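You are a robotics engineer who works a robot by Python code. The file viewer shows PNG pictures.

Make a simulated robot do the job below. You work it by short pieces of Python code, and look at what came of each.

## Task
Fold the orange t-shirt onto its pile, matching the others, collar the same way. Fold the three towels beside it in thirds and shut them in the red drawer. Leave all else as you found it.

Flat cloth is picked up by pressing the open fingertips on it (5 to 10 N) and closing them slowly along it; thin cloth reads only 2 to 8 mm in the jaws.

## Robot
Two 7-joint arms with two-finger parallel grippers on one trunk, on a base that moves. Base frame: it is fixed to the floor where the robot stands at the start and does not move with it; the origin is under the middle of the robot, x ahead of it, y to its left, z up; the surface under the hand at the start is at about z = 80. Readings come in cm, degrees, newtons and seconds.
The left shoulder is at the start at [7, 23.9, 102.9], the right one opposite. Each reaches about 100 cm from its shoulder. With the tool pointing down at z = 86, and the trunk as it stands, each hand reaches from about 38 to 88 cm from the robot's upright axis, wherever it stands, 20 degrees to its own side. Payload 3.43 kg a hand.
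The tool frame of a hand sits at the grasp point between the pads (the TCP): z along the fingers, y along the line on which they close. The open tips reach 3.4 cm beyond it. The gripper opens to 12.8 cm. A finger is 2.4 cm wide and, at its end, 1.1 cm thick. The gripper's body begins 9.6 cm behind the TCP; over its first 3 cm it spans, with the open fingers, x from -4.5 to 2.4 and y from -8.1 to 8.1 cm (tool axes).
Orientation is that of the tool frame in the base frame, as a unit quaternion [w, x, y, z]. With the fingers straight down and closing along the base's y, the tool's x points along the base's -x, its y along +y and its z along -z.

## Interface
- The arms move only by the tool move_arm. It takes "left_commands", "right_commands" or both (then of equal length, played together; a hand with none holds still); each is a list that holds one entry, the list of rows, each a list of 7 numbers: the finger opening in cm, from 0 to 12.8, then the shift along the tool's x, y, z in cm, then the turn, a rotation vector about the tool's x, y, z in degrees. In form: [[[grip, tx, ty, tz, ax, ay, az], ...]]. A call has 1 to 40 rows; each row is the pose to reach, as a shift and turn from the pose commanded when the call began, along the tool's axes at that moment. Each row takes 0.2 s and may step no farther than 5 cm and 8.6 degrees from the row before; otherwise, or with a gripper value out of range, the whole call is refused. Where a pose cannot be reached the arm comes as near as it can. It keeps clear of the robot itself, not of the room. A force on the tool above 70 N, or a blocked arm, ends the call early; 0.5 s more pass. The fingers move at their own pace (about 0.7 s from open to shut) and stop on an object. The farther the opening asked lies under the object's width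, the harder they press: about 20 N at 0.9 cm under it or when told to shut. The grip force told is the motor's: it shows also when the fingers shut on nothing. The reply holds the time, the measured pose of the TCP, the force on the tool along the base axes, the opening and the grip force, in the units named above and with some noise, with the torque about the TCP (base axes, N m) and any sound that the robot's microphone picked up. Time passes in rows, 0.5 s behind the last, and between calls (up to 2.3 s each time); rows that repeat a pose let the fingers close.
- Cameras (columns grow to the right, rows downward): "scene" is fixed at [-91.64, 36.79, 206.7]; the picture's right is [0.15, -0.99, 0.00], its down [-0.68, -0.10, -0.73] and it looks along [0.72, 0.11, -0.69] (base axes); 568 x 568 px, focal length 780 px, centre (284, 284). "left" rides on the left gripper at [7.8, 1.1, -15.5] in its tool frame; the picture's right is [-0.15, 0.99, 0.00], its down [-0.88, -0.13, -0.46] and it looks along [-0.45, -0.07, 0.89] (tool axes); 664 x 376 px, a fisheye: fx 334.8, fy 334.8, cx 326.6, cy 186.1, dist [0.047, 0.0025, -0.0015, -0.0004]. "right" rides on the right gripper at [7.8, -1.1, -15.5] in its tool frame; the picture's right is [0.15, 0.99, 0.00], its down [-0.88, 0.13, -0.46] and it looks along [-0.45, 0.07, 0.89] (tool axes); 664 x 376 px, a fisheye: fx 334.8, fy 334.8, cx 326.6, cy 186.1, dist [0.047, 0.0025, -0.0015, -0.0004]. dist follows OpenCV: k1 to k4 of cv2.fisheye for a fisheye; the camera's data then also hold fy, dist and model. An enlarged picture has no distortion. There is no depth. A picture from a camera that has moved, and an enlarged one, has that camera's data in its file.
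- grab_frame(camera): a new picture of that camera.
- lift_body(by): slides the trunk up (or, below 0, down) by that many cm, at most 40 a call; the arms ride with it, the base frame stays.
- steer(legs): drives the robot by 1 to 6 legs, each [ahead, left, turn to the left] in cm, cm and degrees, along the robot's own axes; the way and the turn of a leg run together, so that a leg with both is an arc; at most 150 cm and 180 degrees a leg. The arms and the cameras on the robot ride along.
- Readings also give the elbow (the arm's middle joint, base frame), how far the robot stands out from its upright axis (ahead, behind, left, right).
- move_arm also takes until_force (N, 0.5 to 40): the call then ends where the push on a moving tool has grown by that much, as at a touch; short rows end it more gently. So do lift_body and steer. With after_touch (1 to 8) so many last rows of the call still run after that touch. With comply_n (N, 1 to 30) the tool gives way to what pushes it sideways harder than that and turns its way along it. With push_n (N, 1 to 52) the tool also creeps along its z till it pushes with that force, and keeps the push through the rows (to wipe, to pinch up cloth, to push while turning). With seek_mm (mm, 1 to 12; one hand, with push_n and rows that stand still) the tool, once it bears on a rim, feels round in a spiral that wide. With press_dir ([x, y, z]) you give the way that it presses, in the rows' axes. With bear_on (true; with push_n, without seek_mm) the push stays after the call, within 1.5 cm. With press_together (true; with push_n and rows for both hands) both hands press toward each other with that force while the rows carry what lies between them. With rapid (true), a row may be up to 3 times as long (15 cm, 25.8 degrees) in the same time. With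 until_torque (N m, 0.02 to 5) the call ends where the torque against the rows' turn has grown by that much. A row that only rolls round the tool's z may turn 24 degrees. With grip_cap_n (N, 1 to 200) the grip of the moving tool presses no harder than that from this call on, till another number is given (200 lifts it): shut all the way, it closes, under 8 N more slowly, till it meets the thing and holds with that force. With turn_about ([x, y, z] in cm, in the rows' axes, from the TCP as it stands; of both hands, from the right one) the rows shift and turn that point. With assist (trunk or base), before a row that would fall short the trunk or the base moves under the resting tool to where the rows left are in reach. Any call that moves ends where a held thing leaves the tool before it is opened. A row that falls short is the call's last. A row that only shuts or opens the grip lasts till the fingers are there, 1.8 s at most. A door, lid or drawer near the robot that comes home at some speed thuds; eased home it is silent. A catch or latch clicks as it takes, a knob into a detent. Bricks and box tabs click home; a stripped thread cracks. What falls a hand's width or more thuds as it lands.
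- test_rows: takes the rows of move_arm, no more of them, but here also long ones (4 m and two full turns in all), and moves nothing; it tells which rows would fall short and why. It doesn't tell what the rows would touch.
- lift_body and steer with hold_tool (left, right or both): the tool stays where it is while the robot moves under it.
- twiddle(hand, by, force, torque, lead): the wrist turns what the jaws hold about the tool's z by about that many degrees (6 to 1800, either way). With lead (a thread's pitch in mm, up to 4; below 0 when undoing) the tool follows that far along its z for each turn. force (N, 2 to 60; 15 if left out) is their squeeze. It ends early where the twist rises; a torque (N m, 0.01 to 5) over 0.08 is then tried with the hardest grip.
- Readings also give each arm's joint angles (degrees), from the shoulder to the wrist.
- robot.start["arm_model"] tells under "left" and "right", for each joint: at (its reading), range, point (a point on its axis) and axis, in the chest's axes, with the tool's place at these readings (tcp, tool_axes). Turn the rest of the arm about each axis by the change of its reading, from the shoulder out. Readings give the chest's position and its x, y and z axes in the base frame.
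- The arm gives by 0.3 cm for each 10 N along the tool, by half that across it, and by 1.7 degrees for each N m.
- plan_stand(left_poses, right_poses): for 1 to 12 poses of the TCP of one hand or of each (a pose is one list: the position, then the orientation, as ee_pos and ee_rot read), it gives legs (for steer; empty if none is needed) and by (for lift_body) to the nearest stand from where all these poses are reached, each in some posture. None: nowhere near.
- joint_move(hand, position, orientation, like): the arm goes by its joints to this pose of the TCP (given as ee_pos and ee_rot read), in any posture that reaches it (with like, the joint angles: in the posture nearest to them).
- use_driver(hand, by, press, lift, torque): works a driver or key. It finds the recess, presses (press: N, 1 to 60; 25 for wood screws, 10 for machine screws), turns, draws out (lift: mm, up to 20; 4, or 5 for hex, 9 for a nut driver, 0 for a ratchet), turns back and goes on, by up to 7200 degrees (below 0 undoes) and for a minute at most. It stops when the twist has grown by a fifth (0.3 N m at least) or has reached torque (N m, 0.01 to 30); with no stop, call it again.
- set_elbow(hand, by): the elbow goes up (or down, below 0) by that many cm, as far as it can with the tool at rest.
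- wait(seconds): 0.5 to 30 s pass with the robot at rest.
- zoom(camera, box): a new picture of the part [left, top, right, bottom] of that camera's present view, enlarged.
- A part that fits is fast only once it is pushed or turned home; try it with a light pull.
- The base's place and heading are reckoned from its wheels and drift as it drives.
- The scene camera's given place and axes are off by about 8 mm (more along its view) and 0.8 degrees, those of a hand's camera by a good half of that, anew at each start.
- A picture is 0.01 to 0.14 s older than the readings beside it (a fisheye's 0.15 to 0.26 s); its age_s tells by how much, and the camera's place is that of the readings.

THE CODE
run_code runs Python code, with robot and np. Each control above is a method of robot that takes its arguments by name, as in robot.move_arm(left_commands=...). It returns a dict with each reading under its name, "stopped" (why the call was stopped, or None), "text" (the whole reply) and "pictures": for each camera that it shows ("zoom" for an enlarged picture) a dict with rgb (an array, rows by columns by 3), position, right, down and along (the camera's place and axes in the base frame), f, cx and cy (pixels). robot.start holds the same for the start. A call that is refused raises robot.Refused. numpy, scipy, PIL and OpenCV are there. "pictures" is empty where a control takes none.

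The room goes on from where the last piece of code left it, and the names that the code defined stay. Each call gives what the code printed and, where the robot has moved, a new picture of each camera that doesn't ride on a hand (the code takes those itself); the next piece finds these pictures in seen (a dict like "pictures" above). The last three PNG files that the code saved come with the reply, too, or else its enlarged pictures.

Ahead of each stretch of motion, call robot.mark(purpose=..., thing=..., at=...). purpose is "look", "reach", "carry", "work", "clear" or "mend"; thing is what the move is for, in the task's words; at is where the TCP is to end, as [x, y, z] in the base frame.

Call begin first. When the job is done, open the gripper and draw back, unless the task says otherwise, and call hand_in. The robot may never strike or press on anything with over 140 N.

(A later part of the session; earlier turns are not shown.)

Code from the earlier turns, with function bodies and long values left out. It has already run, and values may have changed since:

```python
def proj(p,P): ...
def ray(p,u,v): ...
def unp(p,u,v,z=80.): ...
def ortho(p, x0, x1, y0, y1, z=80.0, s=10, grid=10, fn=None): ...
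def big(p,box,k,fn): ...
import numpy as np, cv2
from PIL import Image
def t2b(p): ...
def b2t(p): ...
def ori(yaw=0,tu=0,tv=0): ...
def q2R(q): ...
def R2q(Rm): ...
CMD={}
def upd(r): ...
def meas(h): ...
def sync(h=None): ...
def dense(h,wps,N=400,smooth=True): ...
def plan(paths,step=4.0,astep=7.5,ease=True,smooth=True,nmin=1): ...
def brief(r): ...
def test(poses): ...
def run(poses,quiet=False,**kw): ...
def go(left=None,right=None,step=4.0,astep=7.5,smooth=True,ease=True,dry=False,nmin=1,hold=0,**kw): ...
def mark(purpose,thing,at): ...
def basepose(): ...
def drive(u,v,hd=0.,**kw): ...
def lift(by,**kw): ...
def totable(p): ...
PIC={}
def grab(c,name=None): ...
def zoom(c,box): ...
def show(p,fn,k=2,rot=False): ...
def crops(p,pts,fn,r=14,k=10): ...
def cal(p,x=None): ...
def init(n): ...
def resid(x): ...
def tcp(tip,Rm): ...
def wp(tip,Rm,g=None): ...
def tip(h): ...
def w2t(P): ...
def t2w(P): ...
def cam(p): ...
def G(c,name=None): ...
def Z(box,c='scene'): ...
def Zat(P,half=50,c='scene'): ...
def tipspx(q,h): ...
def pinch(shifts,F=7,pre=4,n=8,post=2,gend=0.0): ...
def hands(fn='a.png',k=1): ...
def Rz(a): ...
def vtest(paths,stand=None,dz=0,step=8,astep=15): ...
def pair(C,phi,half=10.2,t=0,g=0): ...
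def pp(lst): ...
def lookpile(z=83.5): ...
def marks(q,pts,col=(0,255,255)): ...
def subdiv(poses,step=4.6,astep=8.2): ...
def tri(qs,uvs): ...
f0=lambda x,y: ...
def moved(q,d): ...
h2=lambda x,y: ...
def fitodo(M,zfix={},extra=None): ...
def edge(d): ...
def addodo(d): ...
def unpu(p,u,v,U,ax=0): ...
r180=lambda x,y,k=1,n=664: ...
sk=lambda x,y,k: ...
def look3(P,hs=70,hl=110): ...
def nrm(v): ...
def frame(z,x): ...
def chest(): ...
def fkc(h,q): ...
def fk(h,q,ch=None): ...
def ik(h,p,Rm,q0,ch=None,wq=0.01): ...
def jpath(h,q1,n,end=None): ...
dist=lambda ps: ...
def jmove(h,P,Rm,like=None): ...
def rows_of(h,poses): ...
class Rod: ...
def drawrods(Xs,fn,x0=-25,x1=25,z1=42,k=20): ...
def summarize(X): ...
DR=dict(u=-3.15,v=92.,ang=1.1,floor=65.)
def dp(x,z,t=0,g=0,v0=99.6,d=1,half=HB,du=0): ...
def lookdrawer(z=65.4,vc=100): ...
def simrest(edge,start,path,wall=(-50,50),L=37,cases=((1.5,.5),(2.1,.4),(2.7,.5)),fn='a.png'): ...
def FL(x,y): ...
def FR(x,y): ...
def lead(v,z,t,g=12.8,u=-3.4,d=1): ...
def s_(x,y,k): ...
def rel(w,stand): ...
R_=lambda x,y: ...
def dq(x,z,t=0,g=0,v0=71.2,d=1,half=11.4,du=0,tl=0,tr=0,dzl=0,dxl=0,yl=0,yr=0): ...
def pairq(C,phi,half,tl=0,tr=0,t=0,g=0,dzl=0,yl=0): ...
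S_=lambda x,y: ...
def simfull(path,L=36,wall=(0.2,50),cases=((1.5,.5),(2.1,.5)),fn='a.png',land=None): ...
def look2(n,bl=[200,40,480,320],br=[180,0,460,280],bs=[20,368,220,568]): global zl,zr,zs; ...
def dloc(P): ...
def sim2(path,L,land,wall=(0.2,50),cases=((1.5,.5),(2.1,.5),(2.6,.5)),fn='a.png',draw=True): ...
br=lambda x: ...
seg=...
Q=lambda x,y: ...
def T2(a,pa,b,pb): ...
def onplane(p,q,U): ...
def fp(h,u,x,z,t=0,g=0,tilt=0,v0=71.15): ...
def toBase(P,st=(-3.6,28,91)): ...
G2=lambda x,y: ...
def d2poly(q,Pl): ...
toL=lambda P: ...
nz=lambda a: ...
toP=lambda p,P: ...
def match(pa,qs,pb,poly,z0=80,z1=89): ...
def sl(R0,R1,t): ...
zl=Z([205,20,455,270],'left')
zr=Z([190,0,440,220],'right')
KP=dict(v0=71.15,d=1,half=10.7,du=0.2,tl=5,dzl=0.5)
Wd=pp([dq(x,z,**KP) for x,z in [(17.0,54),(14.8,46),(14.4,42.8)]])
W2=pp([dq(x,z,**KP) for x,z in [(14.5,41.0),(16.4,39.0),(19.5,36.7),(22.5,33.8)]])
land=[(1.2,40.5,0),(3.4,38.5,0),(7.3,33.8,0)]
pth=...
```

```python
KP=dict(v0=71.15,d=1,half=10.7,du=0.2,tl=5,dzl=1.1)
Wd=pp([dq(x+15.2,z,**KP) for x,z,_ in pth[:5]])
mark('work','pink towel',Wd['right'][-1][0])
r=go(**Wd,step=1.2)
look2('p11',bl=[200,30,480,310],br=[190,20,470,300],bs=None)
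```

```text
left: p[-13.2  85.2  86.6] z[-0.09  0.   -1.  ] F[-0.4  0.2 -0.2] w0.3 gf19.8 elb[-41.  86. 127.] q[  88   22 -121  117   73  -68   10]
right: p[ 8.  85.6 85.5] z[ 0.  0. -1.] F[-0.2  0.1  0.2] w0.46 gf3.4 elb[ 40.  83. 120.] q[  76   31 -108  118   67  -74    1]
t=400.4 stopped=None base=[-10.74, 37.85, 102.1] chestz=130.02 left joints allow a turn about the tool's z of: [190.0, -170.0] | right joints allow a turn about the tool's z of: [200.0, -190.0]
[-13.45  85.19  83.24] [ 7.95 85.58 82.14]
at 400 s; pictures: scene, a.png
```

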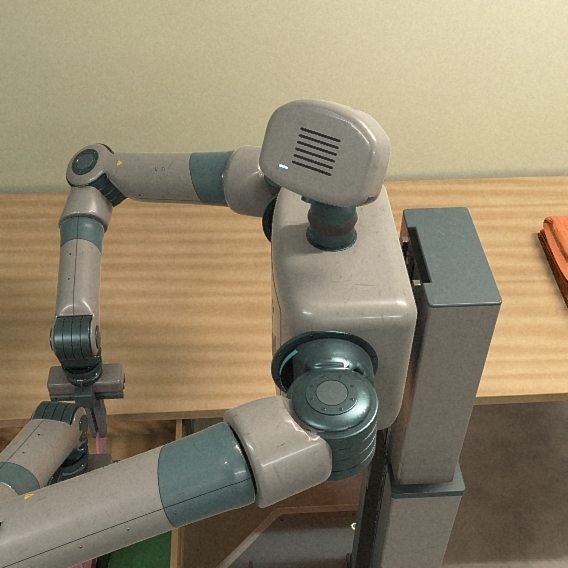

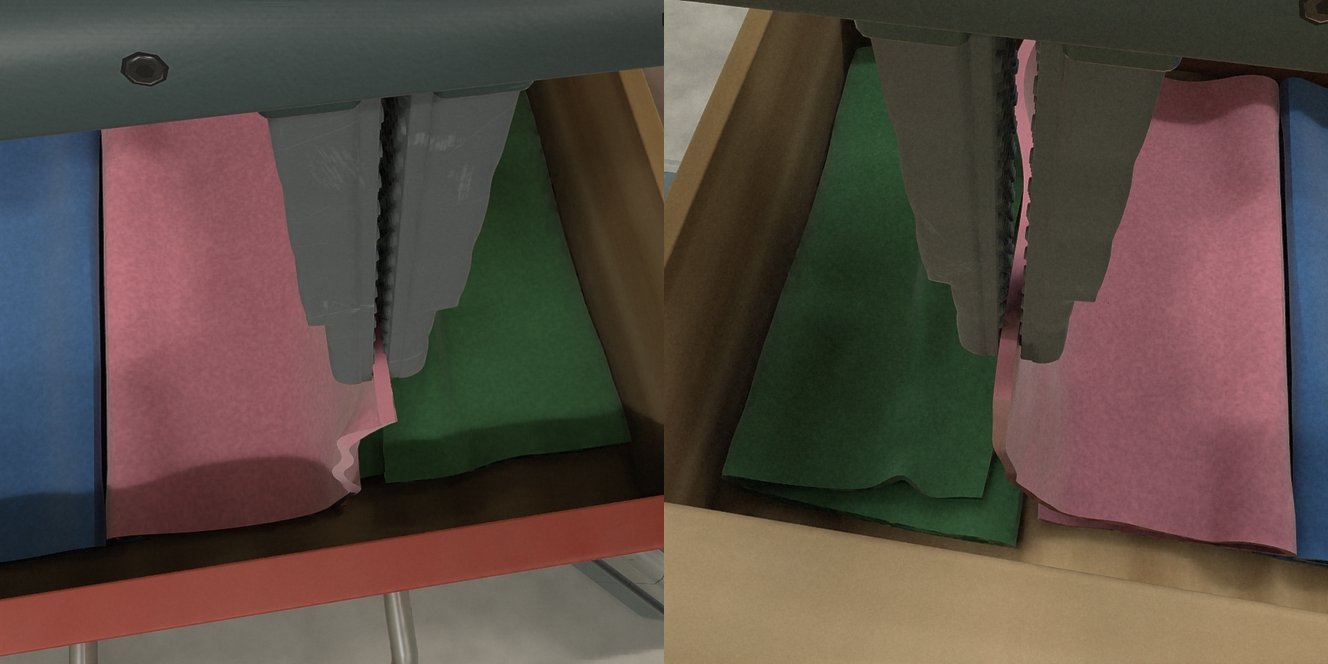

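```python
K2=dict(v0=71.15,d=1,half=10.7,du=0.2,tl=5)
Wd=pp([dq(13.9,14.8,0,dzl=1.1,**K2),dq(16.4,12.2,-4,dzl=1.0,dxl=0.2,**K2),dq(21.2,8.4,-13,dzl=0.7,dxl=0.6,**K2),dq(24.5,5.0,-21,dzl=0.2,dxl=0.8,**K2)])
mark('work','pink towel',Wd['right'][-1][0])
t_=go(**Wd,dry=True)
if 'every row is in reach' in t_['text']:
    r=go(**Wd,step=1.1,astep=2.5)
    look2('p12',bl=[170,30,450,310],br=[220,20,500,300],bs=[0,400,200,568])
```

```text
6 rows: every row is in reach
left: p[-13.4  97.5  73.3] z[-0.08 -0.36 -0.93] F[ 1.1 -0.7  1.2] w0.3 gf19.4 elb[-31.  85. 114.] q[  70    9 -115   57  101  -74  -44]
right: p[ 7.7 97.1 73.2] z[ 0.   -0.36 -0.93] F[-0.7  0.6  0.3] w0.46 gf2.2 elb[ 29.  84. 112.] q[  66   15 -103   60   94  -76  -46]
t=404.9 stopped=None base=[-10.74, 37.85, 102.1] chestz=130.08 left joints allow a turn about the tool's z of: [120.0, -220.0] | right joints allow a turn about the tool's z of: [220.0, -120.0]
[-13.65  96.26  70.13] [ 7.74 95.84 69.98]
at 405 s; pictures: scene, a.png, c.png
```

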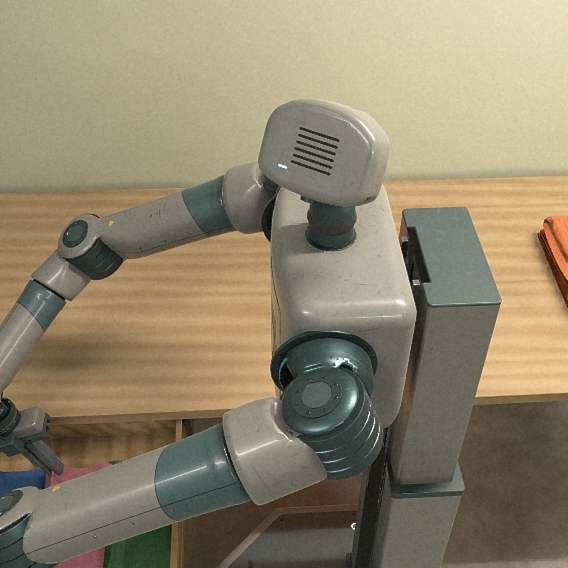

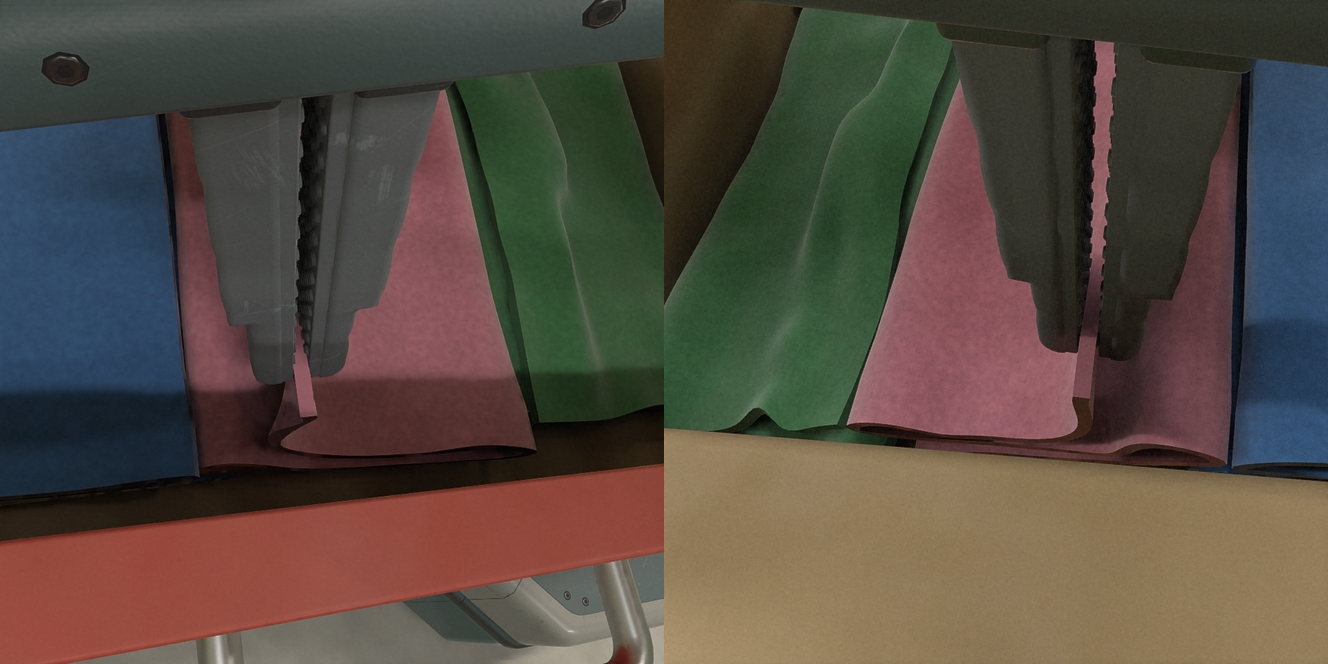

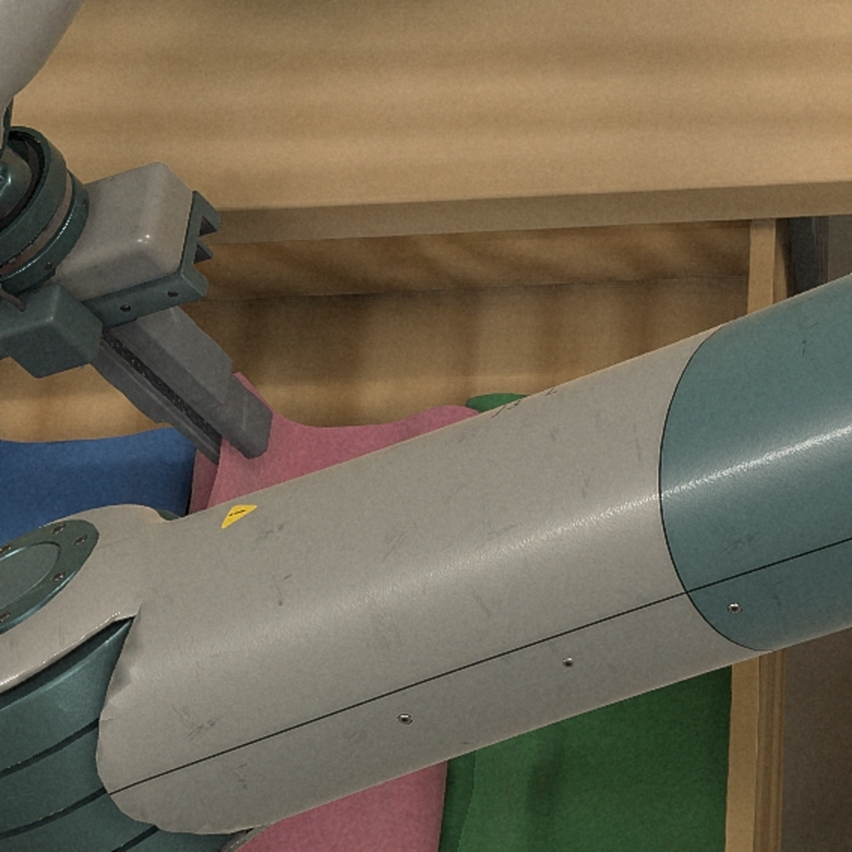

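```python
print('fold2 L',[dloc(unp(zl,*Q(535,452),z)) for z in (66.5,67.3)],dloc(unp(zl,*Q(446,92),67)))
print('fold2 R',[dloc(unp(zr,*Q(847,425),z)) for z in (66.5,67.3)],dloc(unp(zr,*Q(958,85),67)))
print('fold1',dloc(unp(zl,*Q(202,470),66)),dloc(unp(zr,*Q(1228,460),66)),'edge R',dloc(unp(zr,*Q(916,445),65.5)))
print('L edge');
for q in [(316,416),(300,418),(280,432),(268,446),(290,455),(350,457)]:
    print(q,[dloc(unp(zl,*Q(*q),z)).tolist() for z in (66.5,68,70,72)])
print('R edge')
for q in [(1083,398),(1089,420),(1080,436),(1040,441),(960,433)]:
    print(q,[dloc(unp(zr,*Q(*q),z)).tolist() for z in (66.5,68,70,72)])
```

```text
fold2 L [array([-16.9 ,  14.45,   1.5 ]), array([-17.  ,  15.16,   2.3 ])] [-0.44 14.32  2.  ]
fold2 R [array([10.7 , 13.77,  1.5 ]), array([10.9 , 14.49,  2.3 ])] [-5.27 14.53  2.  ]
fold1 [-16.36  27.32   1.  ] [10.91 27.77  1.  ] edge R [11.03 16.29  0.5 ]
L edge
(316, 416) [[-14.98, 23.3, 1.5], [-15.32, 24.01, 3.0], [-15.76, 24.96, 5.0], [-16.2, 25.91, 7.0]]
(300, 418) [[-15.02, 23.9, 1.5], [-15.35, 24.57, 3.0], [-15.79, 25.46, 5.0], [-16.22, 26.36, 7.0]]
(280, 432) [[-15.44, 24.69, 1.5], [-15.74, 25.31, 3.0], [-16.14, 26.13, 5.0], [-16.54, 26.95, 7.0]]
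(268, 446) [[-15.86, 25.18, 1.5], [-16.14, 25.76, 3.0], [-16.5, 26.54, 5.0], [-16.86, 27.31, 7.0]]
(290, 455) [[-16.21, 24.46, 1.5], [-16.46, 25.09, 3.0], [-16.79, 25.93, 5.0], [-17.12, 26.77, 7.0]]
(350, 457) [[-16.45, 22.28, 1.5], [-16.68, 23.07, 3.0], [-16.99, 24.11, 5.0], [-17.3, 25.16, 7.0]]
R edge
(1083, 398) [[9.35, 23.05, 1.5], [9.82, 23.71, 3.0], [10.44, 24.59, 5.0], [11.07, 25.48, 7.0]]
(1089, 420) [[10.06, 23.37, 1.5], [10.48, 24.01, 3.0], [11.04, 24.86, 5.0], [11.59, 25.72, 7.0]]
(1080, 436) [[10.59, 23.15, 1.5], [10.97, 23.8, 3.0], [11.47, 24.68, 5.0], [11.98, 25.55, 7.0]]
(1040, 441) [[10.83, 21.77, 1.5], [11.19, 22.53, 3.0], [11.67, 23.54, 5.0], [12.15, 24.55, 7.0]]
(960, 433) [[10.73, 18.7, 1.5], [11.1, 19.68, 3.0], [11.59, 21.0, 5.0], [12.08, 22.32, 7.0]]
at 405 s; pictures: none, as the robot has not moved
```

```python
Wd=pp([dq(25.7,3.9,-22,dzl=0,dxl=1.5,**K2)])
mark('work','pink towel',Wd['right'][-1][0])
r=go(**Wd,step=0.8,astep=2.5,quiet=True)
A_=pp([dq(25.9,4.1,-22,g=1.4,dxl=1.4,**K2),dq(26.9,4.9,-22,g=2.2,dxl=1.2,**K2),dq(27.8,6.5,-20,g=2.6,dxl=1.0,**K2)])
B_=pp([dq(24,22,0,g=4,v0=71.15,d=1,half=10.7,du=0.2)])
ps={h:A_[h]+seg(A_[h][-1],B_[h][0],[0.22,0.48,0.74,0.93,1.0]) for h in A_}
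mark('clear','pink towel',B_['right'][0][0])
r=run(ps)
l,rr=lookdrawer(66.8,92)
look2('p13',bl=[170,20,490,310],br=[190,20,510,300],bs=None)
```

```text
left: p[-13.7  95.   90.4] z[ 0. -0. -1.] F[-0.1  0.2 -0.6] w3.98 gf0.1 elb[-43.  86. 130.] q[  91   25 -118  104   84  -63  -10]
right: p[ 7.7 95.4 90.4] z[-0. -0. -1.] F[ 0.4  0.6 -0.7] w3.96 gf0.1 elb[ 39.  85. 124.] q[  82   29 -105  104   79  -74  -13]
t=408.5 stopped=None base=[-10.74, 37.85, 102.1] chestz=130.12 left joints allow a turn about the tool's z of: [160.0, -180.0] | right joints allow a turn about the tool's z of: [190.0, -160.0]
[-13.66  94.99  86.97] [ 7.72 95.36 86.97]
at 408 s; pictures: scene, c.png, a.png
```

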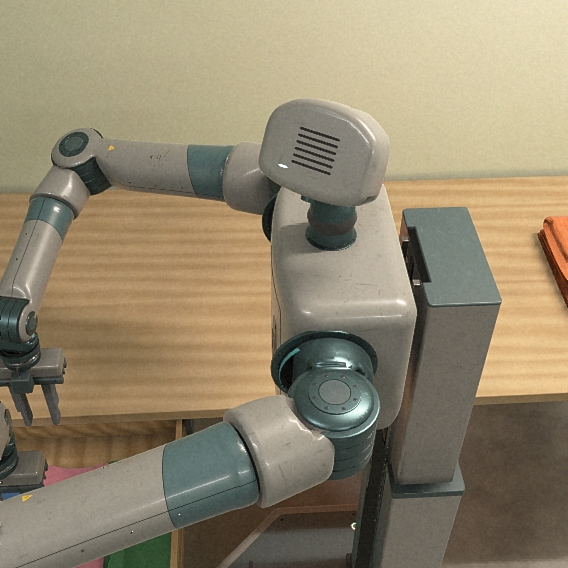

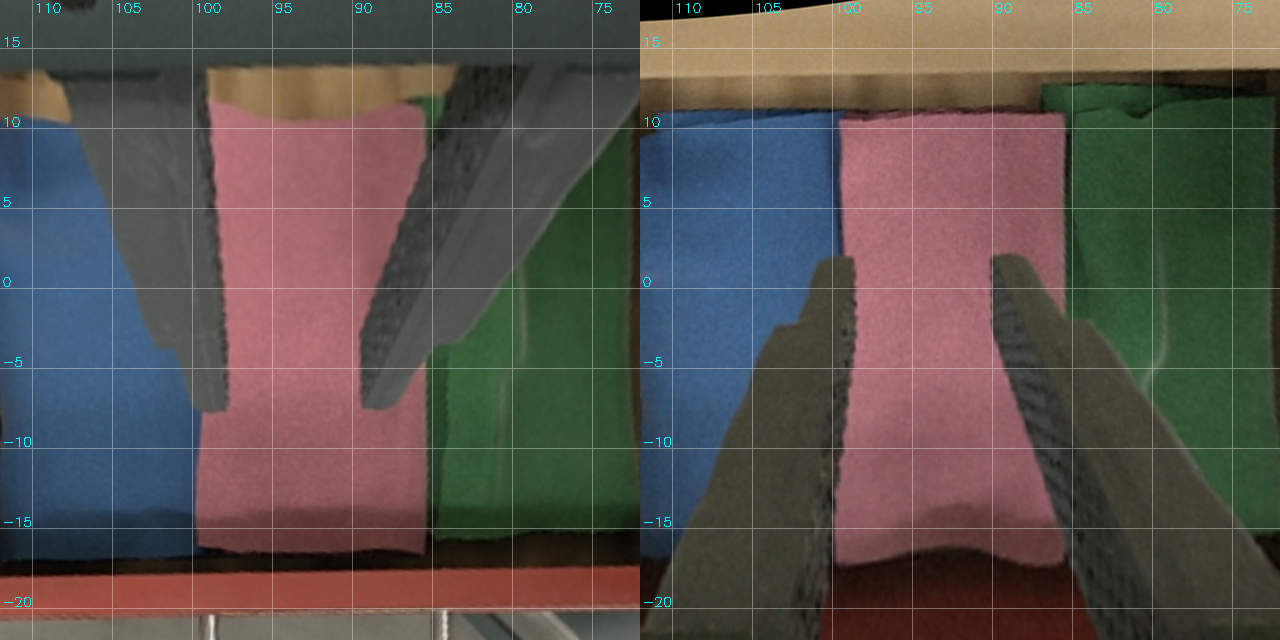

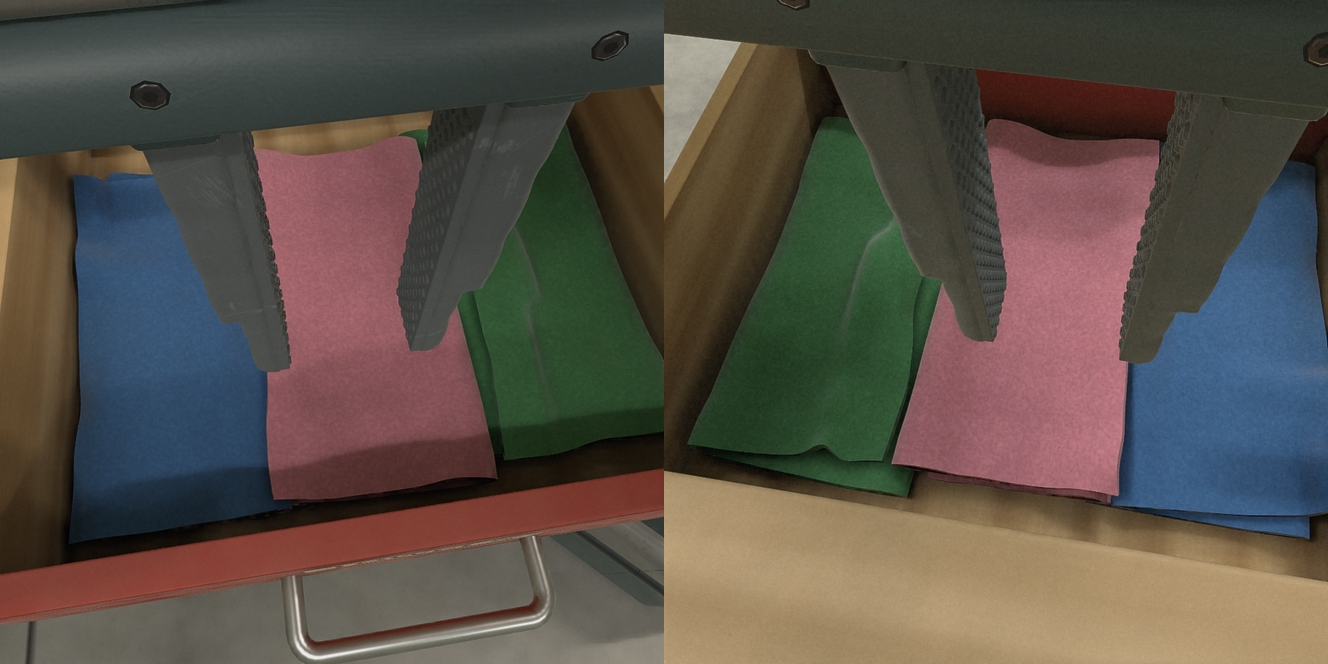

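```python
hb=[unp(zl,*Q(*q),68.15) for q in [(330,654),(520,617)]]
hb2=[unp(PIC['p9Lz'],*R_(*q),68.15) for q in [(430,896),(600,865)]]
print(np.round(hb,2),np.round(hb2,2))
HC=np.mean(hb,0); ax=Rz(DR['ang'])@[1,0,0]
Rh_=Rz(DR['ang'])@ori(0,15)
# the fingers' leading faces meet the bar 1.8 cm above the tips
TH_=HC+1.8*Rh_[:,2]+(1.2+0.55)*Rh_[:,0]
print(HC.round(2),TH_.round(2))
Lw=[wp([-24,93.5,85],Rz(DR['ang'])@ori(0,8),4),wp(TH_-2.6*ax+[0,0,8],Rh_,4),wp(TH_-1.0*ax,Rh_,4)]
Rw=[wp([15,92,93],ori(175),5),wp([24,87,97],ori(170),6.5),wp([30,84,99],ori(165,-8),8)]
t1=go(left=Lw+[wp(TH_+36*ax,Rh_,4)],right=Rw+[Rw[-1]],dry=True)
if 'every row is in reach' in t1['text']:
    mark('reach','red drawer',Lw[-1][0])
    r=go(left=Lw,right=Rw,step=3.2)
    hands()
```

```text
[[-24.5   97.15  68.15]
 [-24.14  86.53  68.15]] [[-24.29  97.35  68.15]
 [-24.09  86.86  68.15]]
[-24.32  91.84  68.15] [-25.55  91.81  65.96]
19 rows: every row is in reach
left: p[-27.3  91.8  69.2] z[ 0.26  0.   -0.97] F[ 0.5 -0.9 -0.3] w3.98 gf0.1 elb[-53.  77. 116.] q[  69   40 -120   88   81  -34  -37]
right: p[ 30.5  84.  102.3] z[-0.14  0.   -0.99] F[-0.7 -0.1  0.1] w8.12 gf0.1 elb[ 60.  63. 130.] q[  93   71 -101  129   89  -76  -18]
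t=411.6 stopped=None base=[-10.75, 37.85, 102.1] chestz=130.1 left joints allow a turn about the tool's z of: [130.0, -210.0] | right joints allow a turn about the tool's z of: [190.0, -150.0]
at 412 s; pictures: scene, a.png
```

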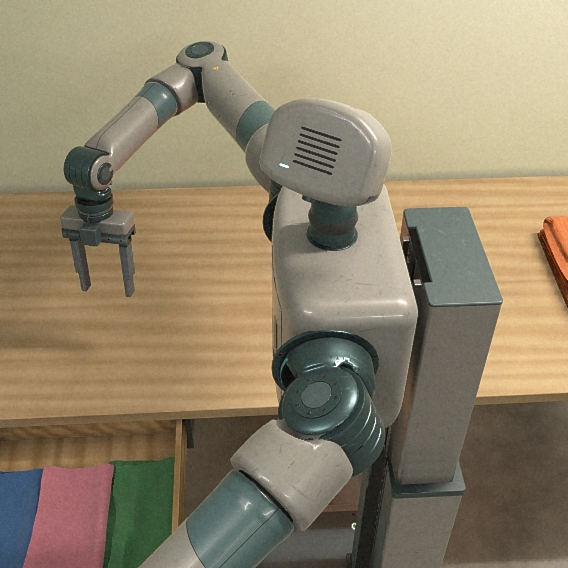

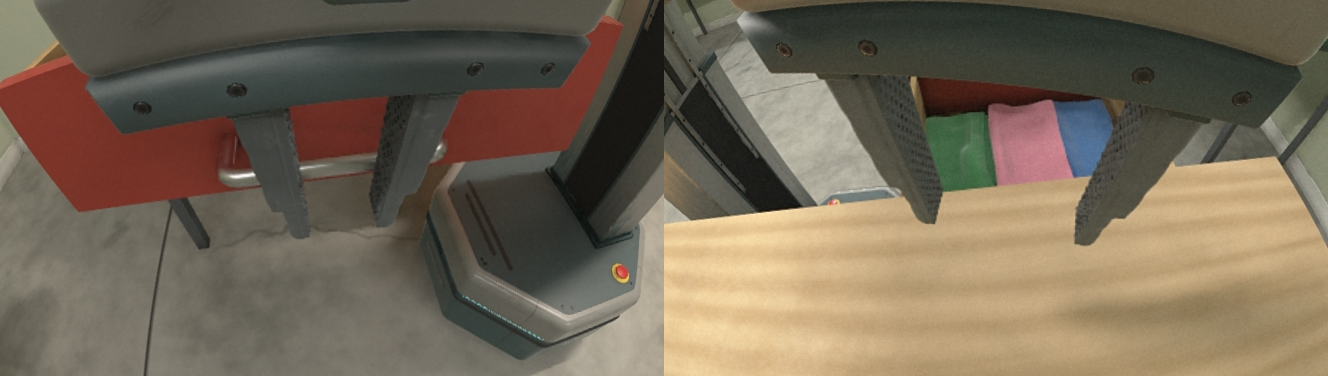

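```python
zs=Z([0,400,200,568]); PIC['finalDrawer']=zs; show(zs,'b.png',1.5)
mark('work','red drawer',wp(TH_+35.3*ax,Rh_)[0])
r=go(left=[wp(TH_+32.8*ax,Rh_,4)],step=1.8)
F=np.array(r['left_force']); print('force',np.linalg.norm(F).round(1))
if r['stopped'] is None and np.linalg.norm(F)<28:
    r=go(left=[wp(TH_+37.0*ax,Rh_,4)],step=0.35,ease=False,until_force=14)
    print('travel',np.dot(tip('left')-TH_,ax).round(2))
    print([l for l in r['text'].split('\n') if 'sound' in l or 'heard' in l or 'micro' in l or 'stop' in l])
hands()
```

```text
left: p[ 5.8 92.4 69. ] z[ 0.25  0.   -0.97] F[-12.8  -2.   -1. ] w4.03 gf0.4 elb[-27.  84. 110.] q[  65    4 -115   73   73  -45  -11]
right: p[ 30.6  84.  102.3] z[-0.14  0.   -0.99] F[-0.2 -0.5 -0.5] w8.12 gf0.0 elb[ 60.  63. 130.] q[  93   71 -101  129   89  -76  -17]
t=416.0 stopped=None base=[-10.74, 37.85, 102.1] chestz=130.09 left joints allow a turn about the tool's z of: [160.0, -220.0]
force 12.9
left: p[ 8.5 92.5 69. ] z[ 0.24  0.   -0.97] F[-7.4 -0.9 -0.8] w3.98 gf0.0 elb[-25.  84. 110.] q[  64    1 -114   70   74  -46  -12]
right: p[ 30.8  84.  102.3] z[-0.14 -0.   -0.99] F[-0.5 -0.5  0.1] w8.12 gf0.1 elb[ 61.  63. 130.] q[  93   71 -101  129   89  -76  -18]
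t=418.8 stopped=stopped in row 12 (left hand): the force on the tool changed by as much as was asked; the commanded pose now lies on the row's line, as far along as the tool got base=[-10.7, 37.87, 102.0] chestz=130.09 left joints allow a turn about the tool's z of: [160.0, -220.0] | heard: thud | stopped in row 12 (left hand): the force on the tool changed by as much as was asked; the commanded pose now lies on the row's line, as far along as the tool got
travel 34.88
['heard: thud', "stopped in row 12 (left hand): the force on the tool changed by as much as was asked; the commanded pose now lies on the row's line, as far along as the tool got"]
at 419 s; pictures: scene, b.png, a.png
```

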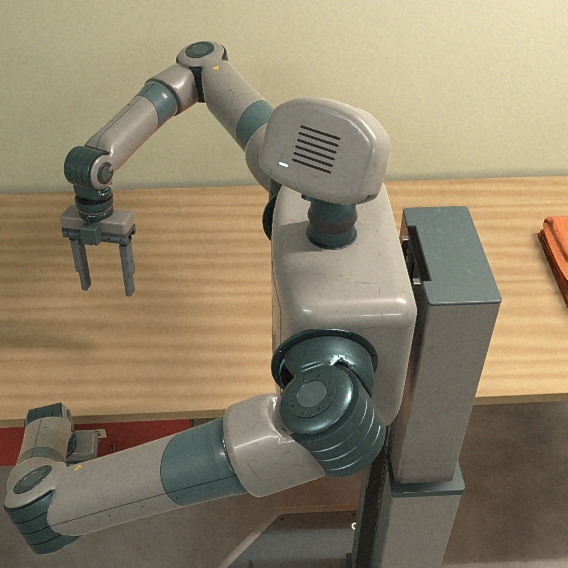

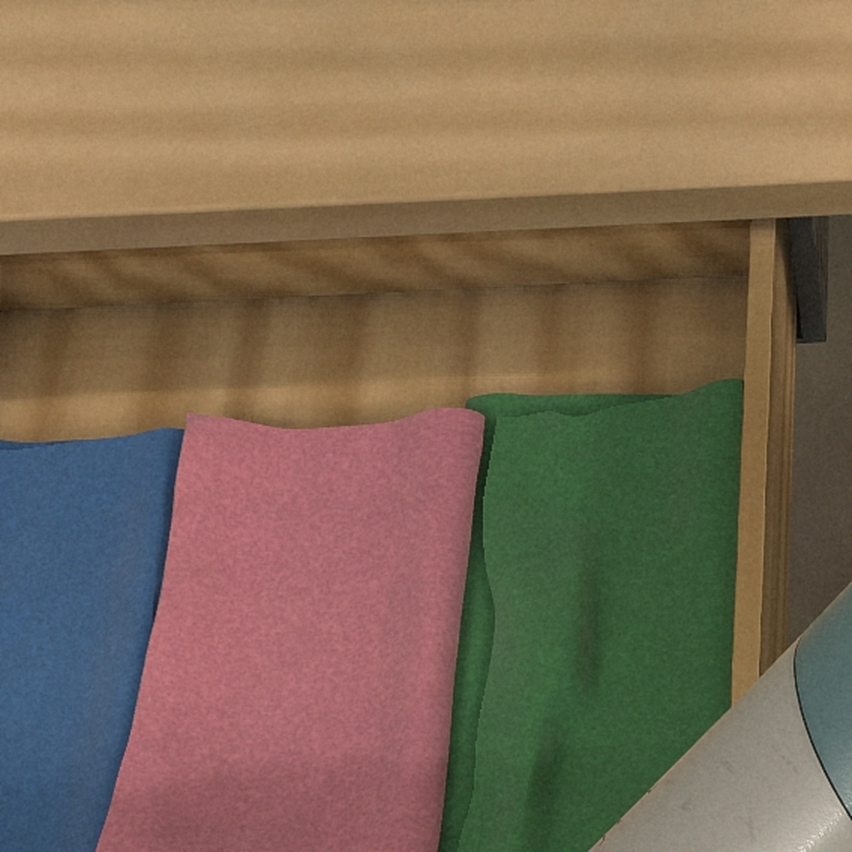

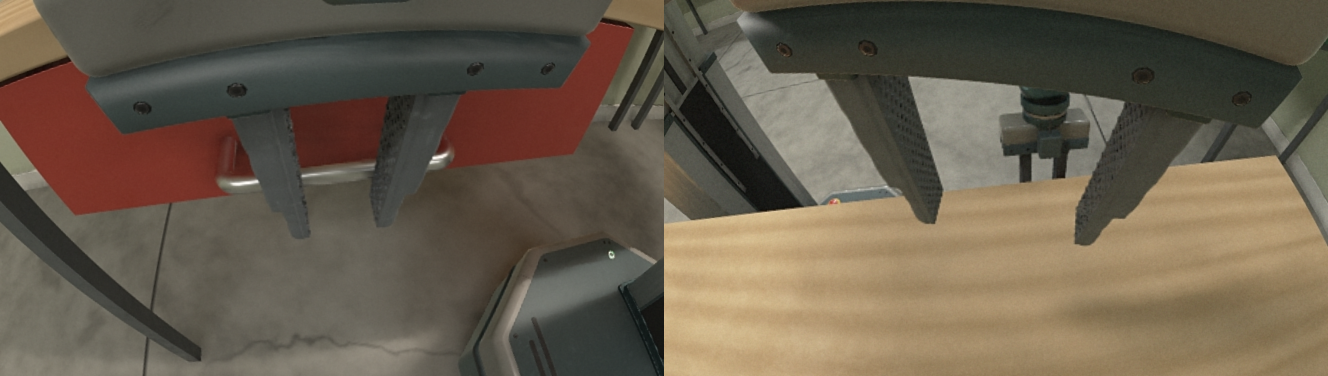

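```python
tl_=tip('left'); pr,Rr=CMD['right']
Lw=[wp(tl_-5*ax+[0,0,1.0],Rh_,6),wp([-10,91,76],Rz(DR['ang'])@ori(0,14),10),wp([-24,88,90],Rz(DR['ang'])@ori(0,12),12.8)]
Rw=[(pr,Rr,9.5),(pr,Rr,11),(pr,Rr,12.8)]
t1=go(left=Lw,right=Rw,dry=True)
if 'every row is in reach' in t1['text']:
    mark('clear','red drawer',Lw[-1][0])
    r=go(left=Lw,right=Rw,step=3.2)
    a=robot.start['pictures']['scene']['rgb']; b=G('scene')['rgb']
    cr=lambda x:np.array(Image.fromarray(np.asarray(x,np.uint8)[400:490,0:220]).resize((1100,450),Image.LANCZOS))
    Image.fromarray(np.vstack([cr(a),cr(b)])).save('b.png')
    hands()
    z=Z([500,190,568,330]); show(z,'c.png',1.2)
```

```text
12 rows: every row is in reach
left: p[-25.1  88.   92.8] z[ 0.23  0.01 -0.97] F[ 0.7 -0.7 -0.8] w12.65 gf0.1 elb[-59.  75. 129.] q[  91   52 -116  121   81  -56  -20]
right: p[ 30.4  84.  102.4] z[-0.14  0.   -0.99] F[-0.   0.3 -0.1] w12.7 gf0.1 elb[ 60.  63. 130.] q[  93   71 -101  129   90  -76  -17]
t=423.0 stopped=None base=[-10.74, 37.85, 102.1] chestz=130.05 left joints allow a turn about the tool's z of: [150.0, -190.0] | right joints allow a turn about the tool's z of: [190.0, -150.0]
at 423 s; pictures: scene, b.png, a.png, c.png
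```

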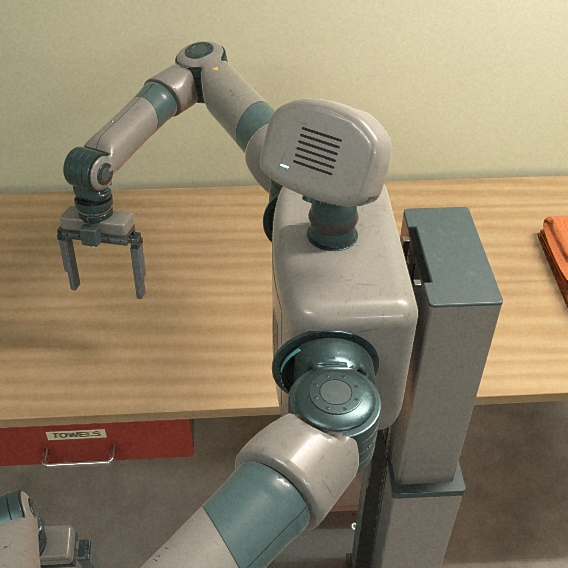

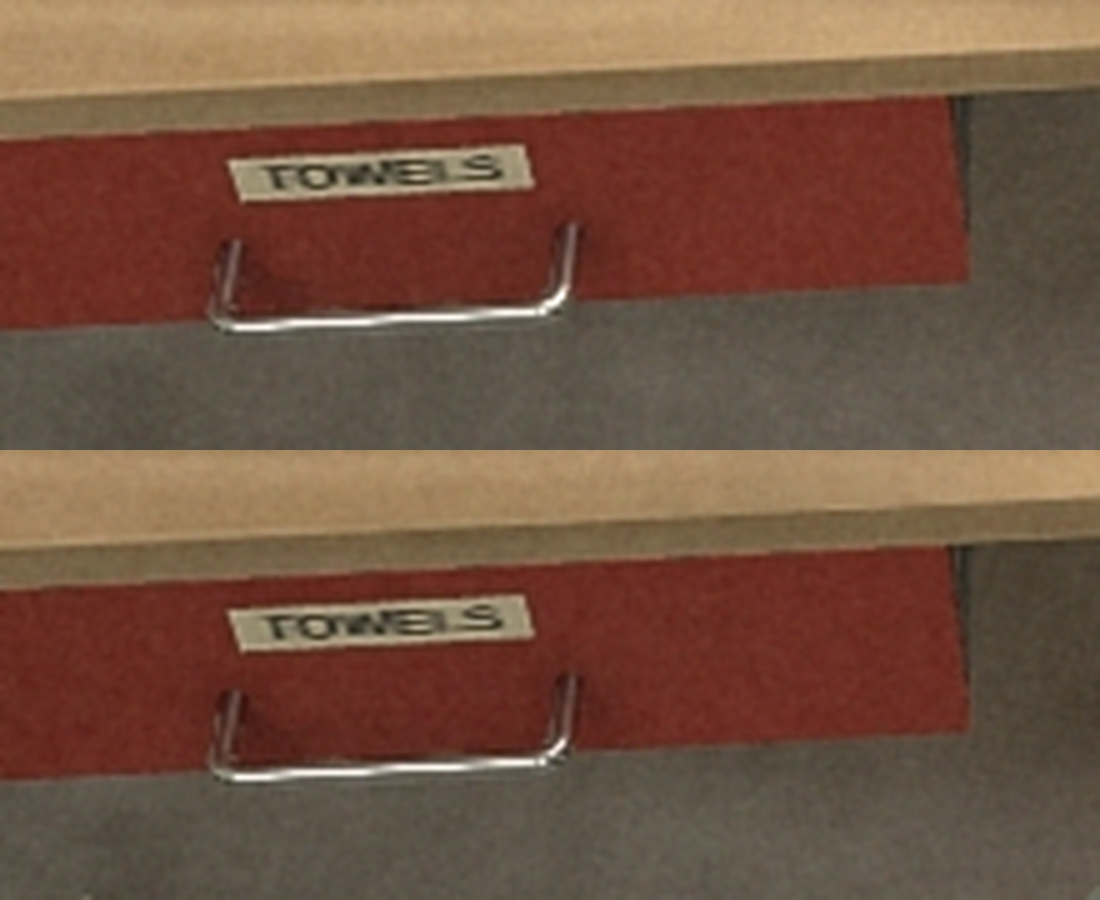

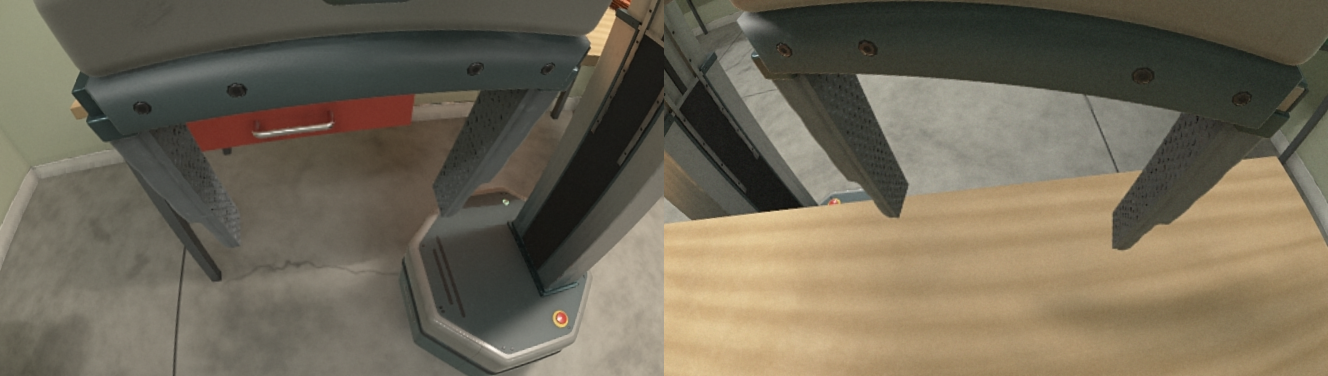

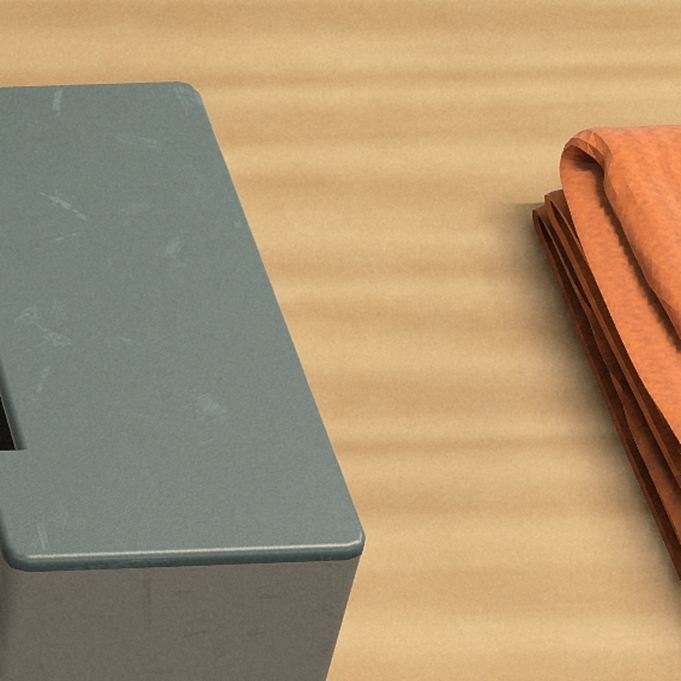

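Request:
hand_in()

```text
Handed in.
```

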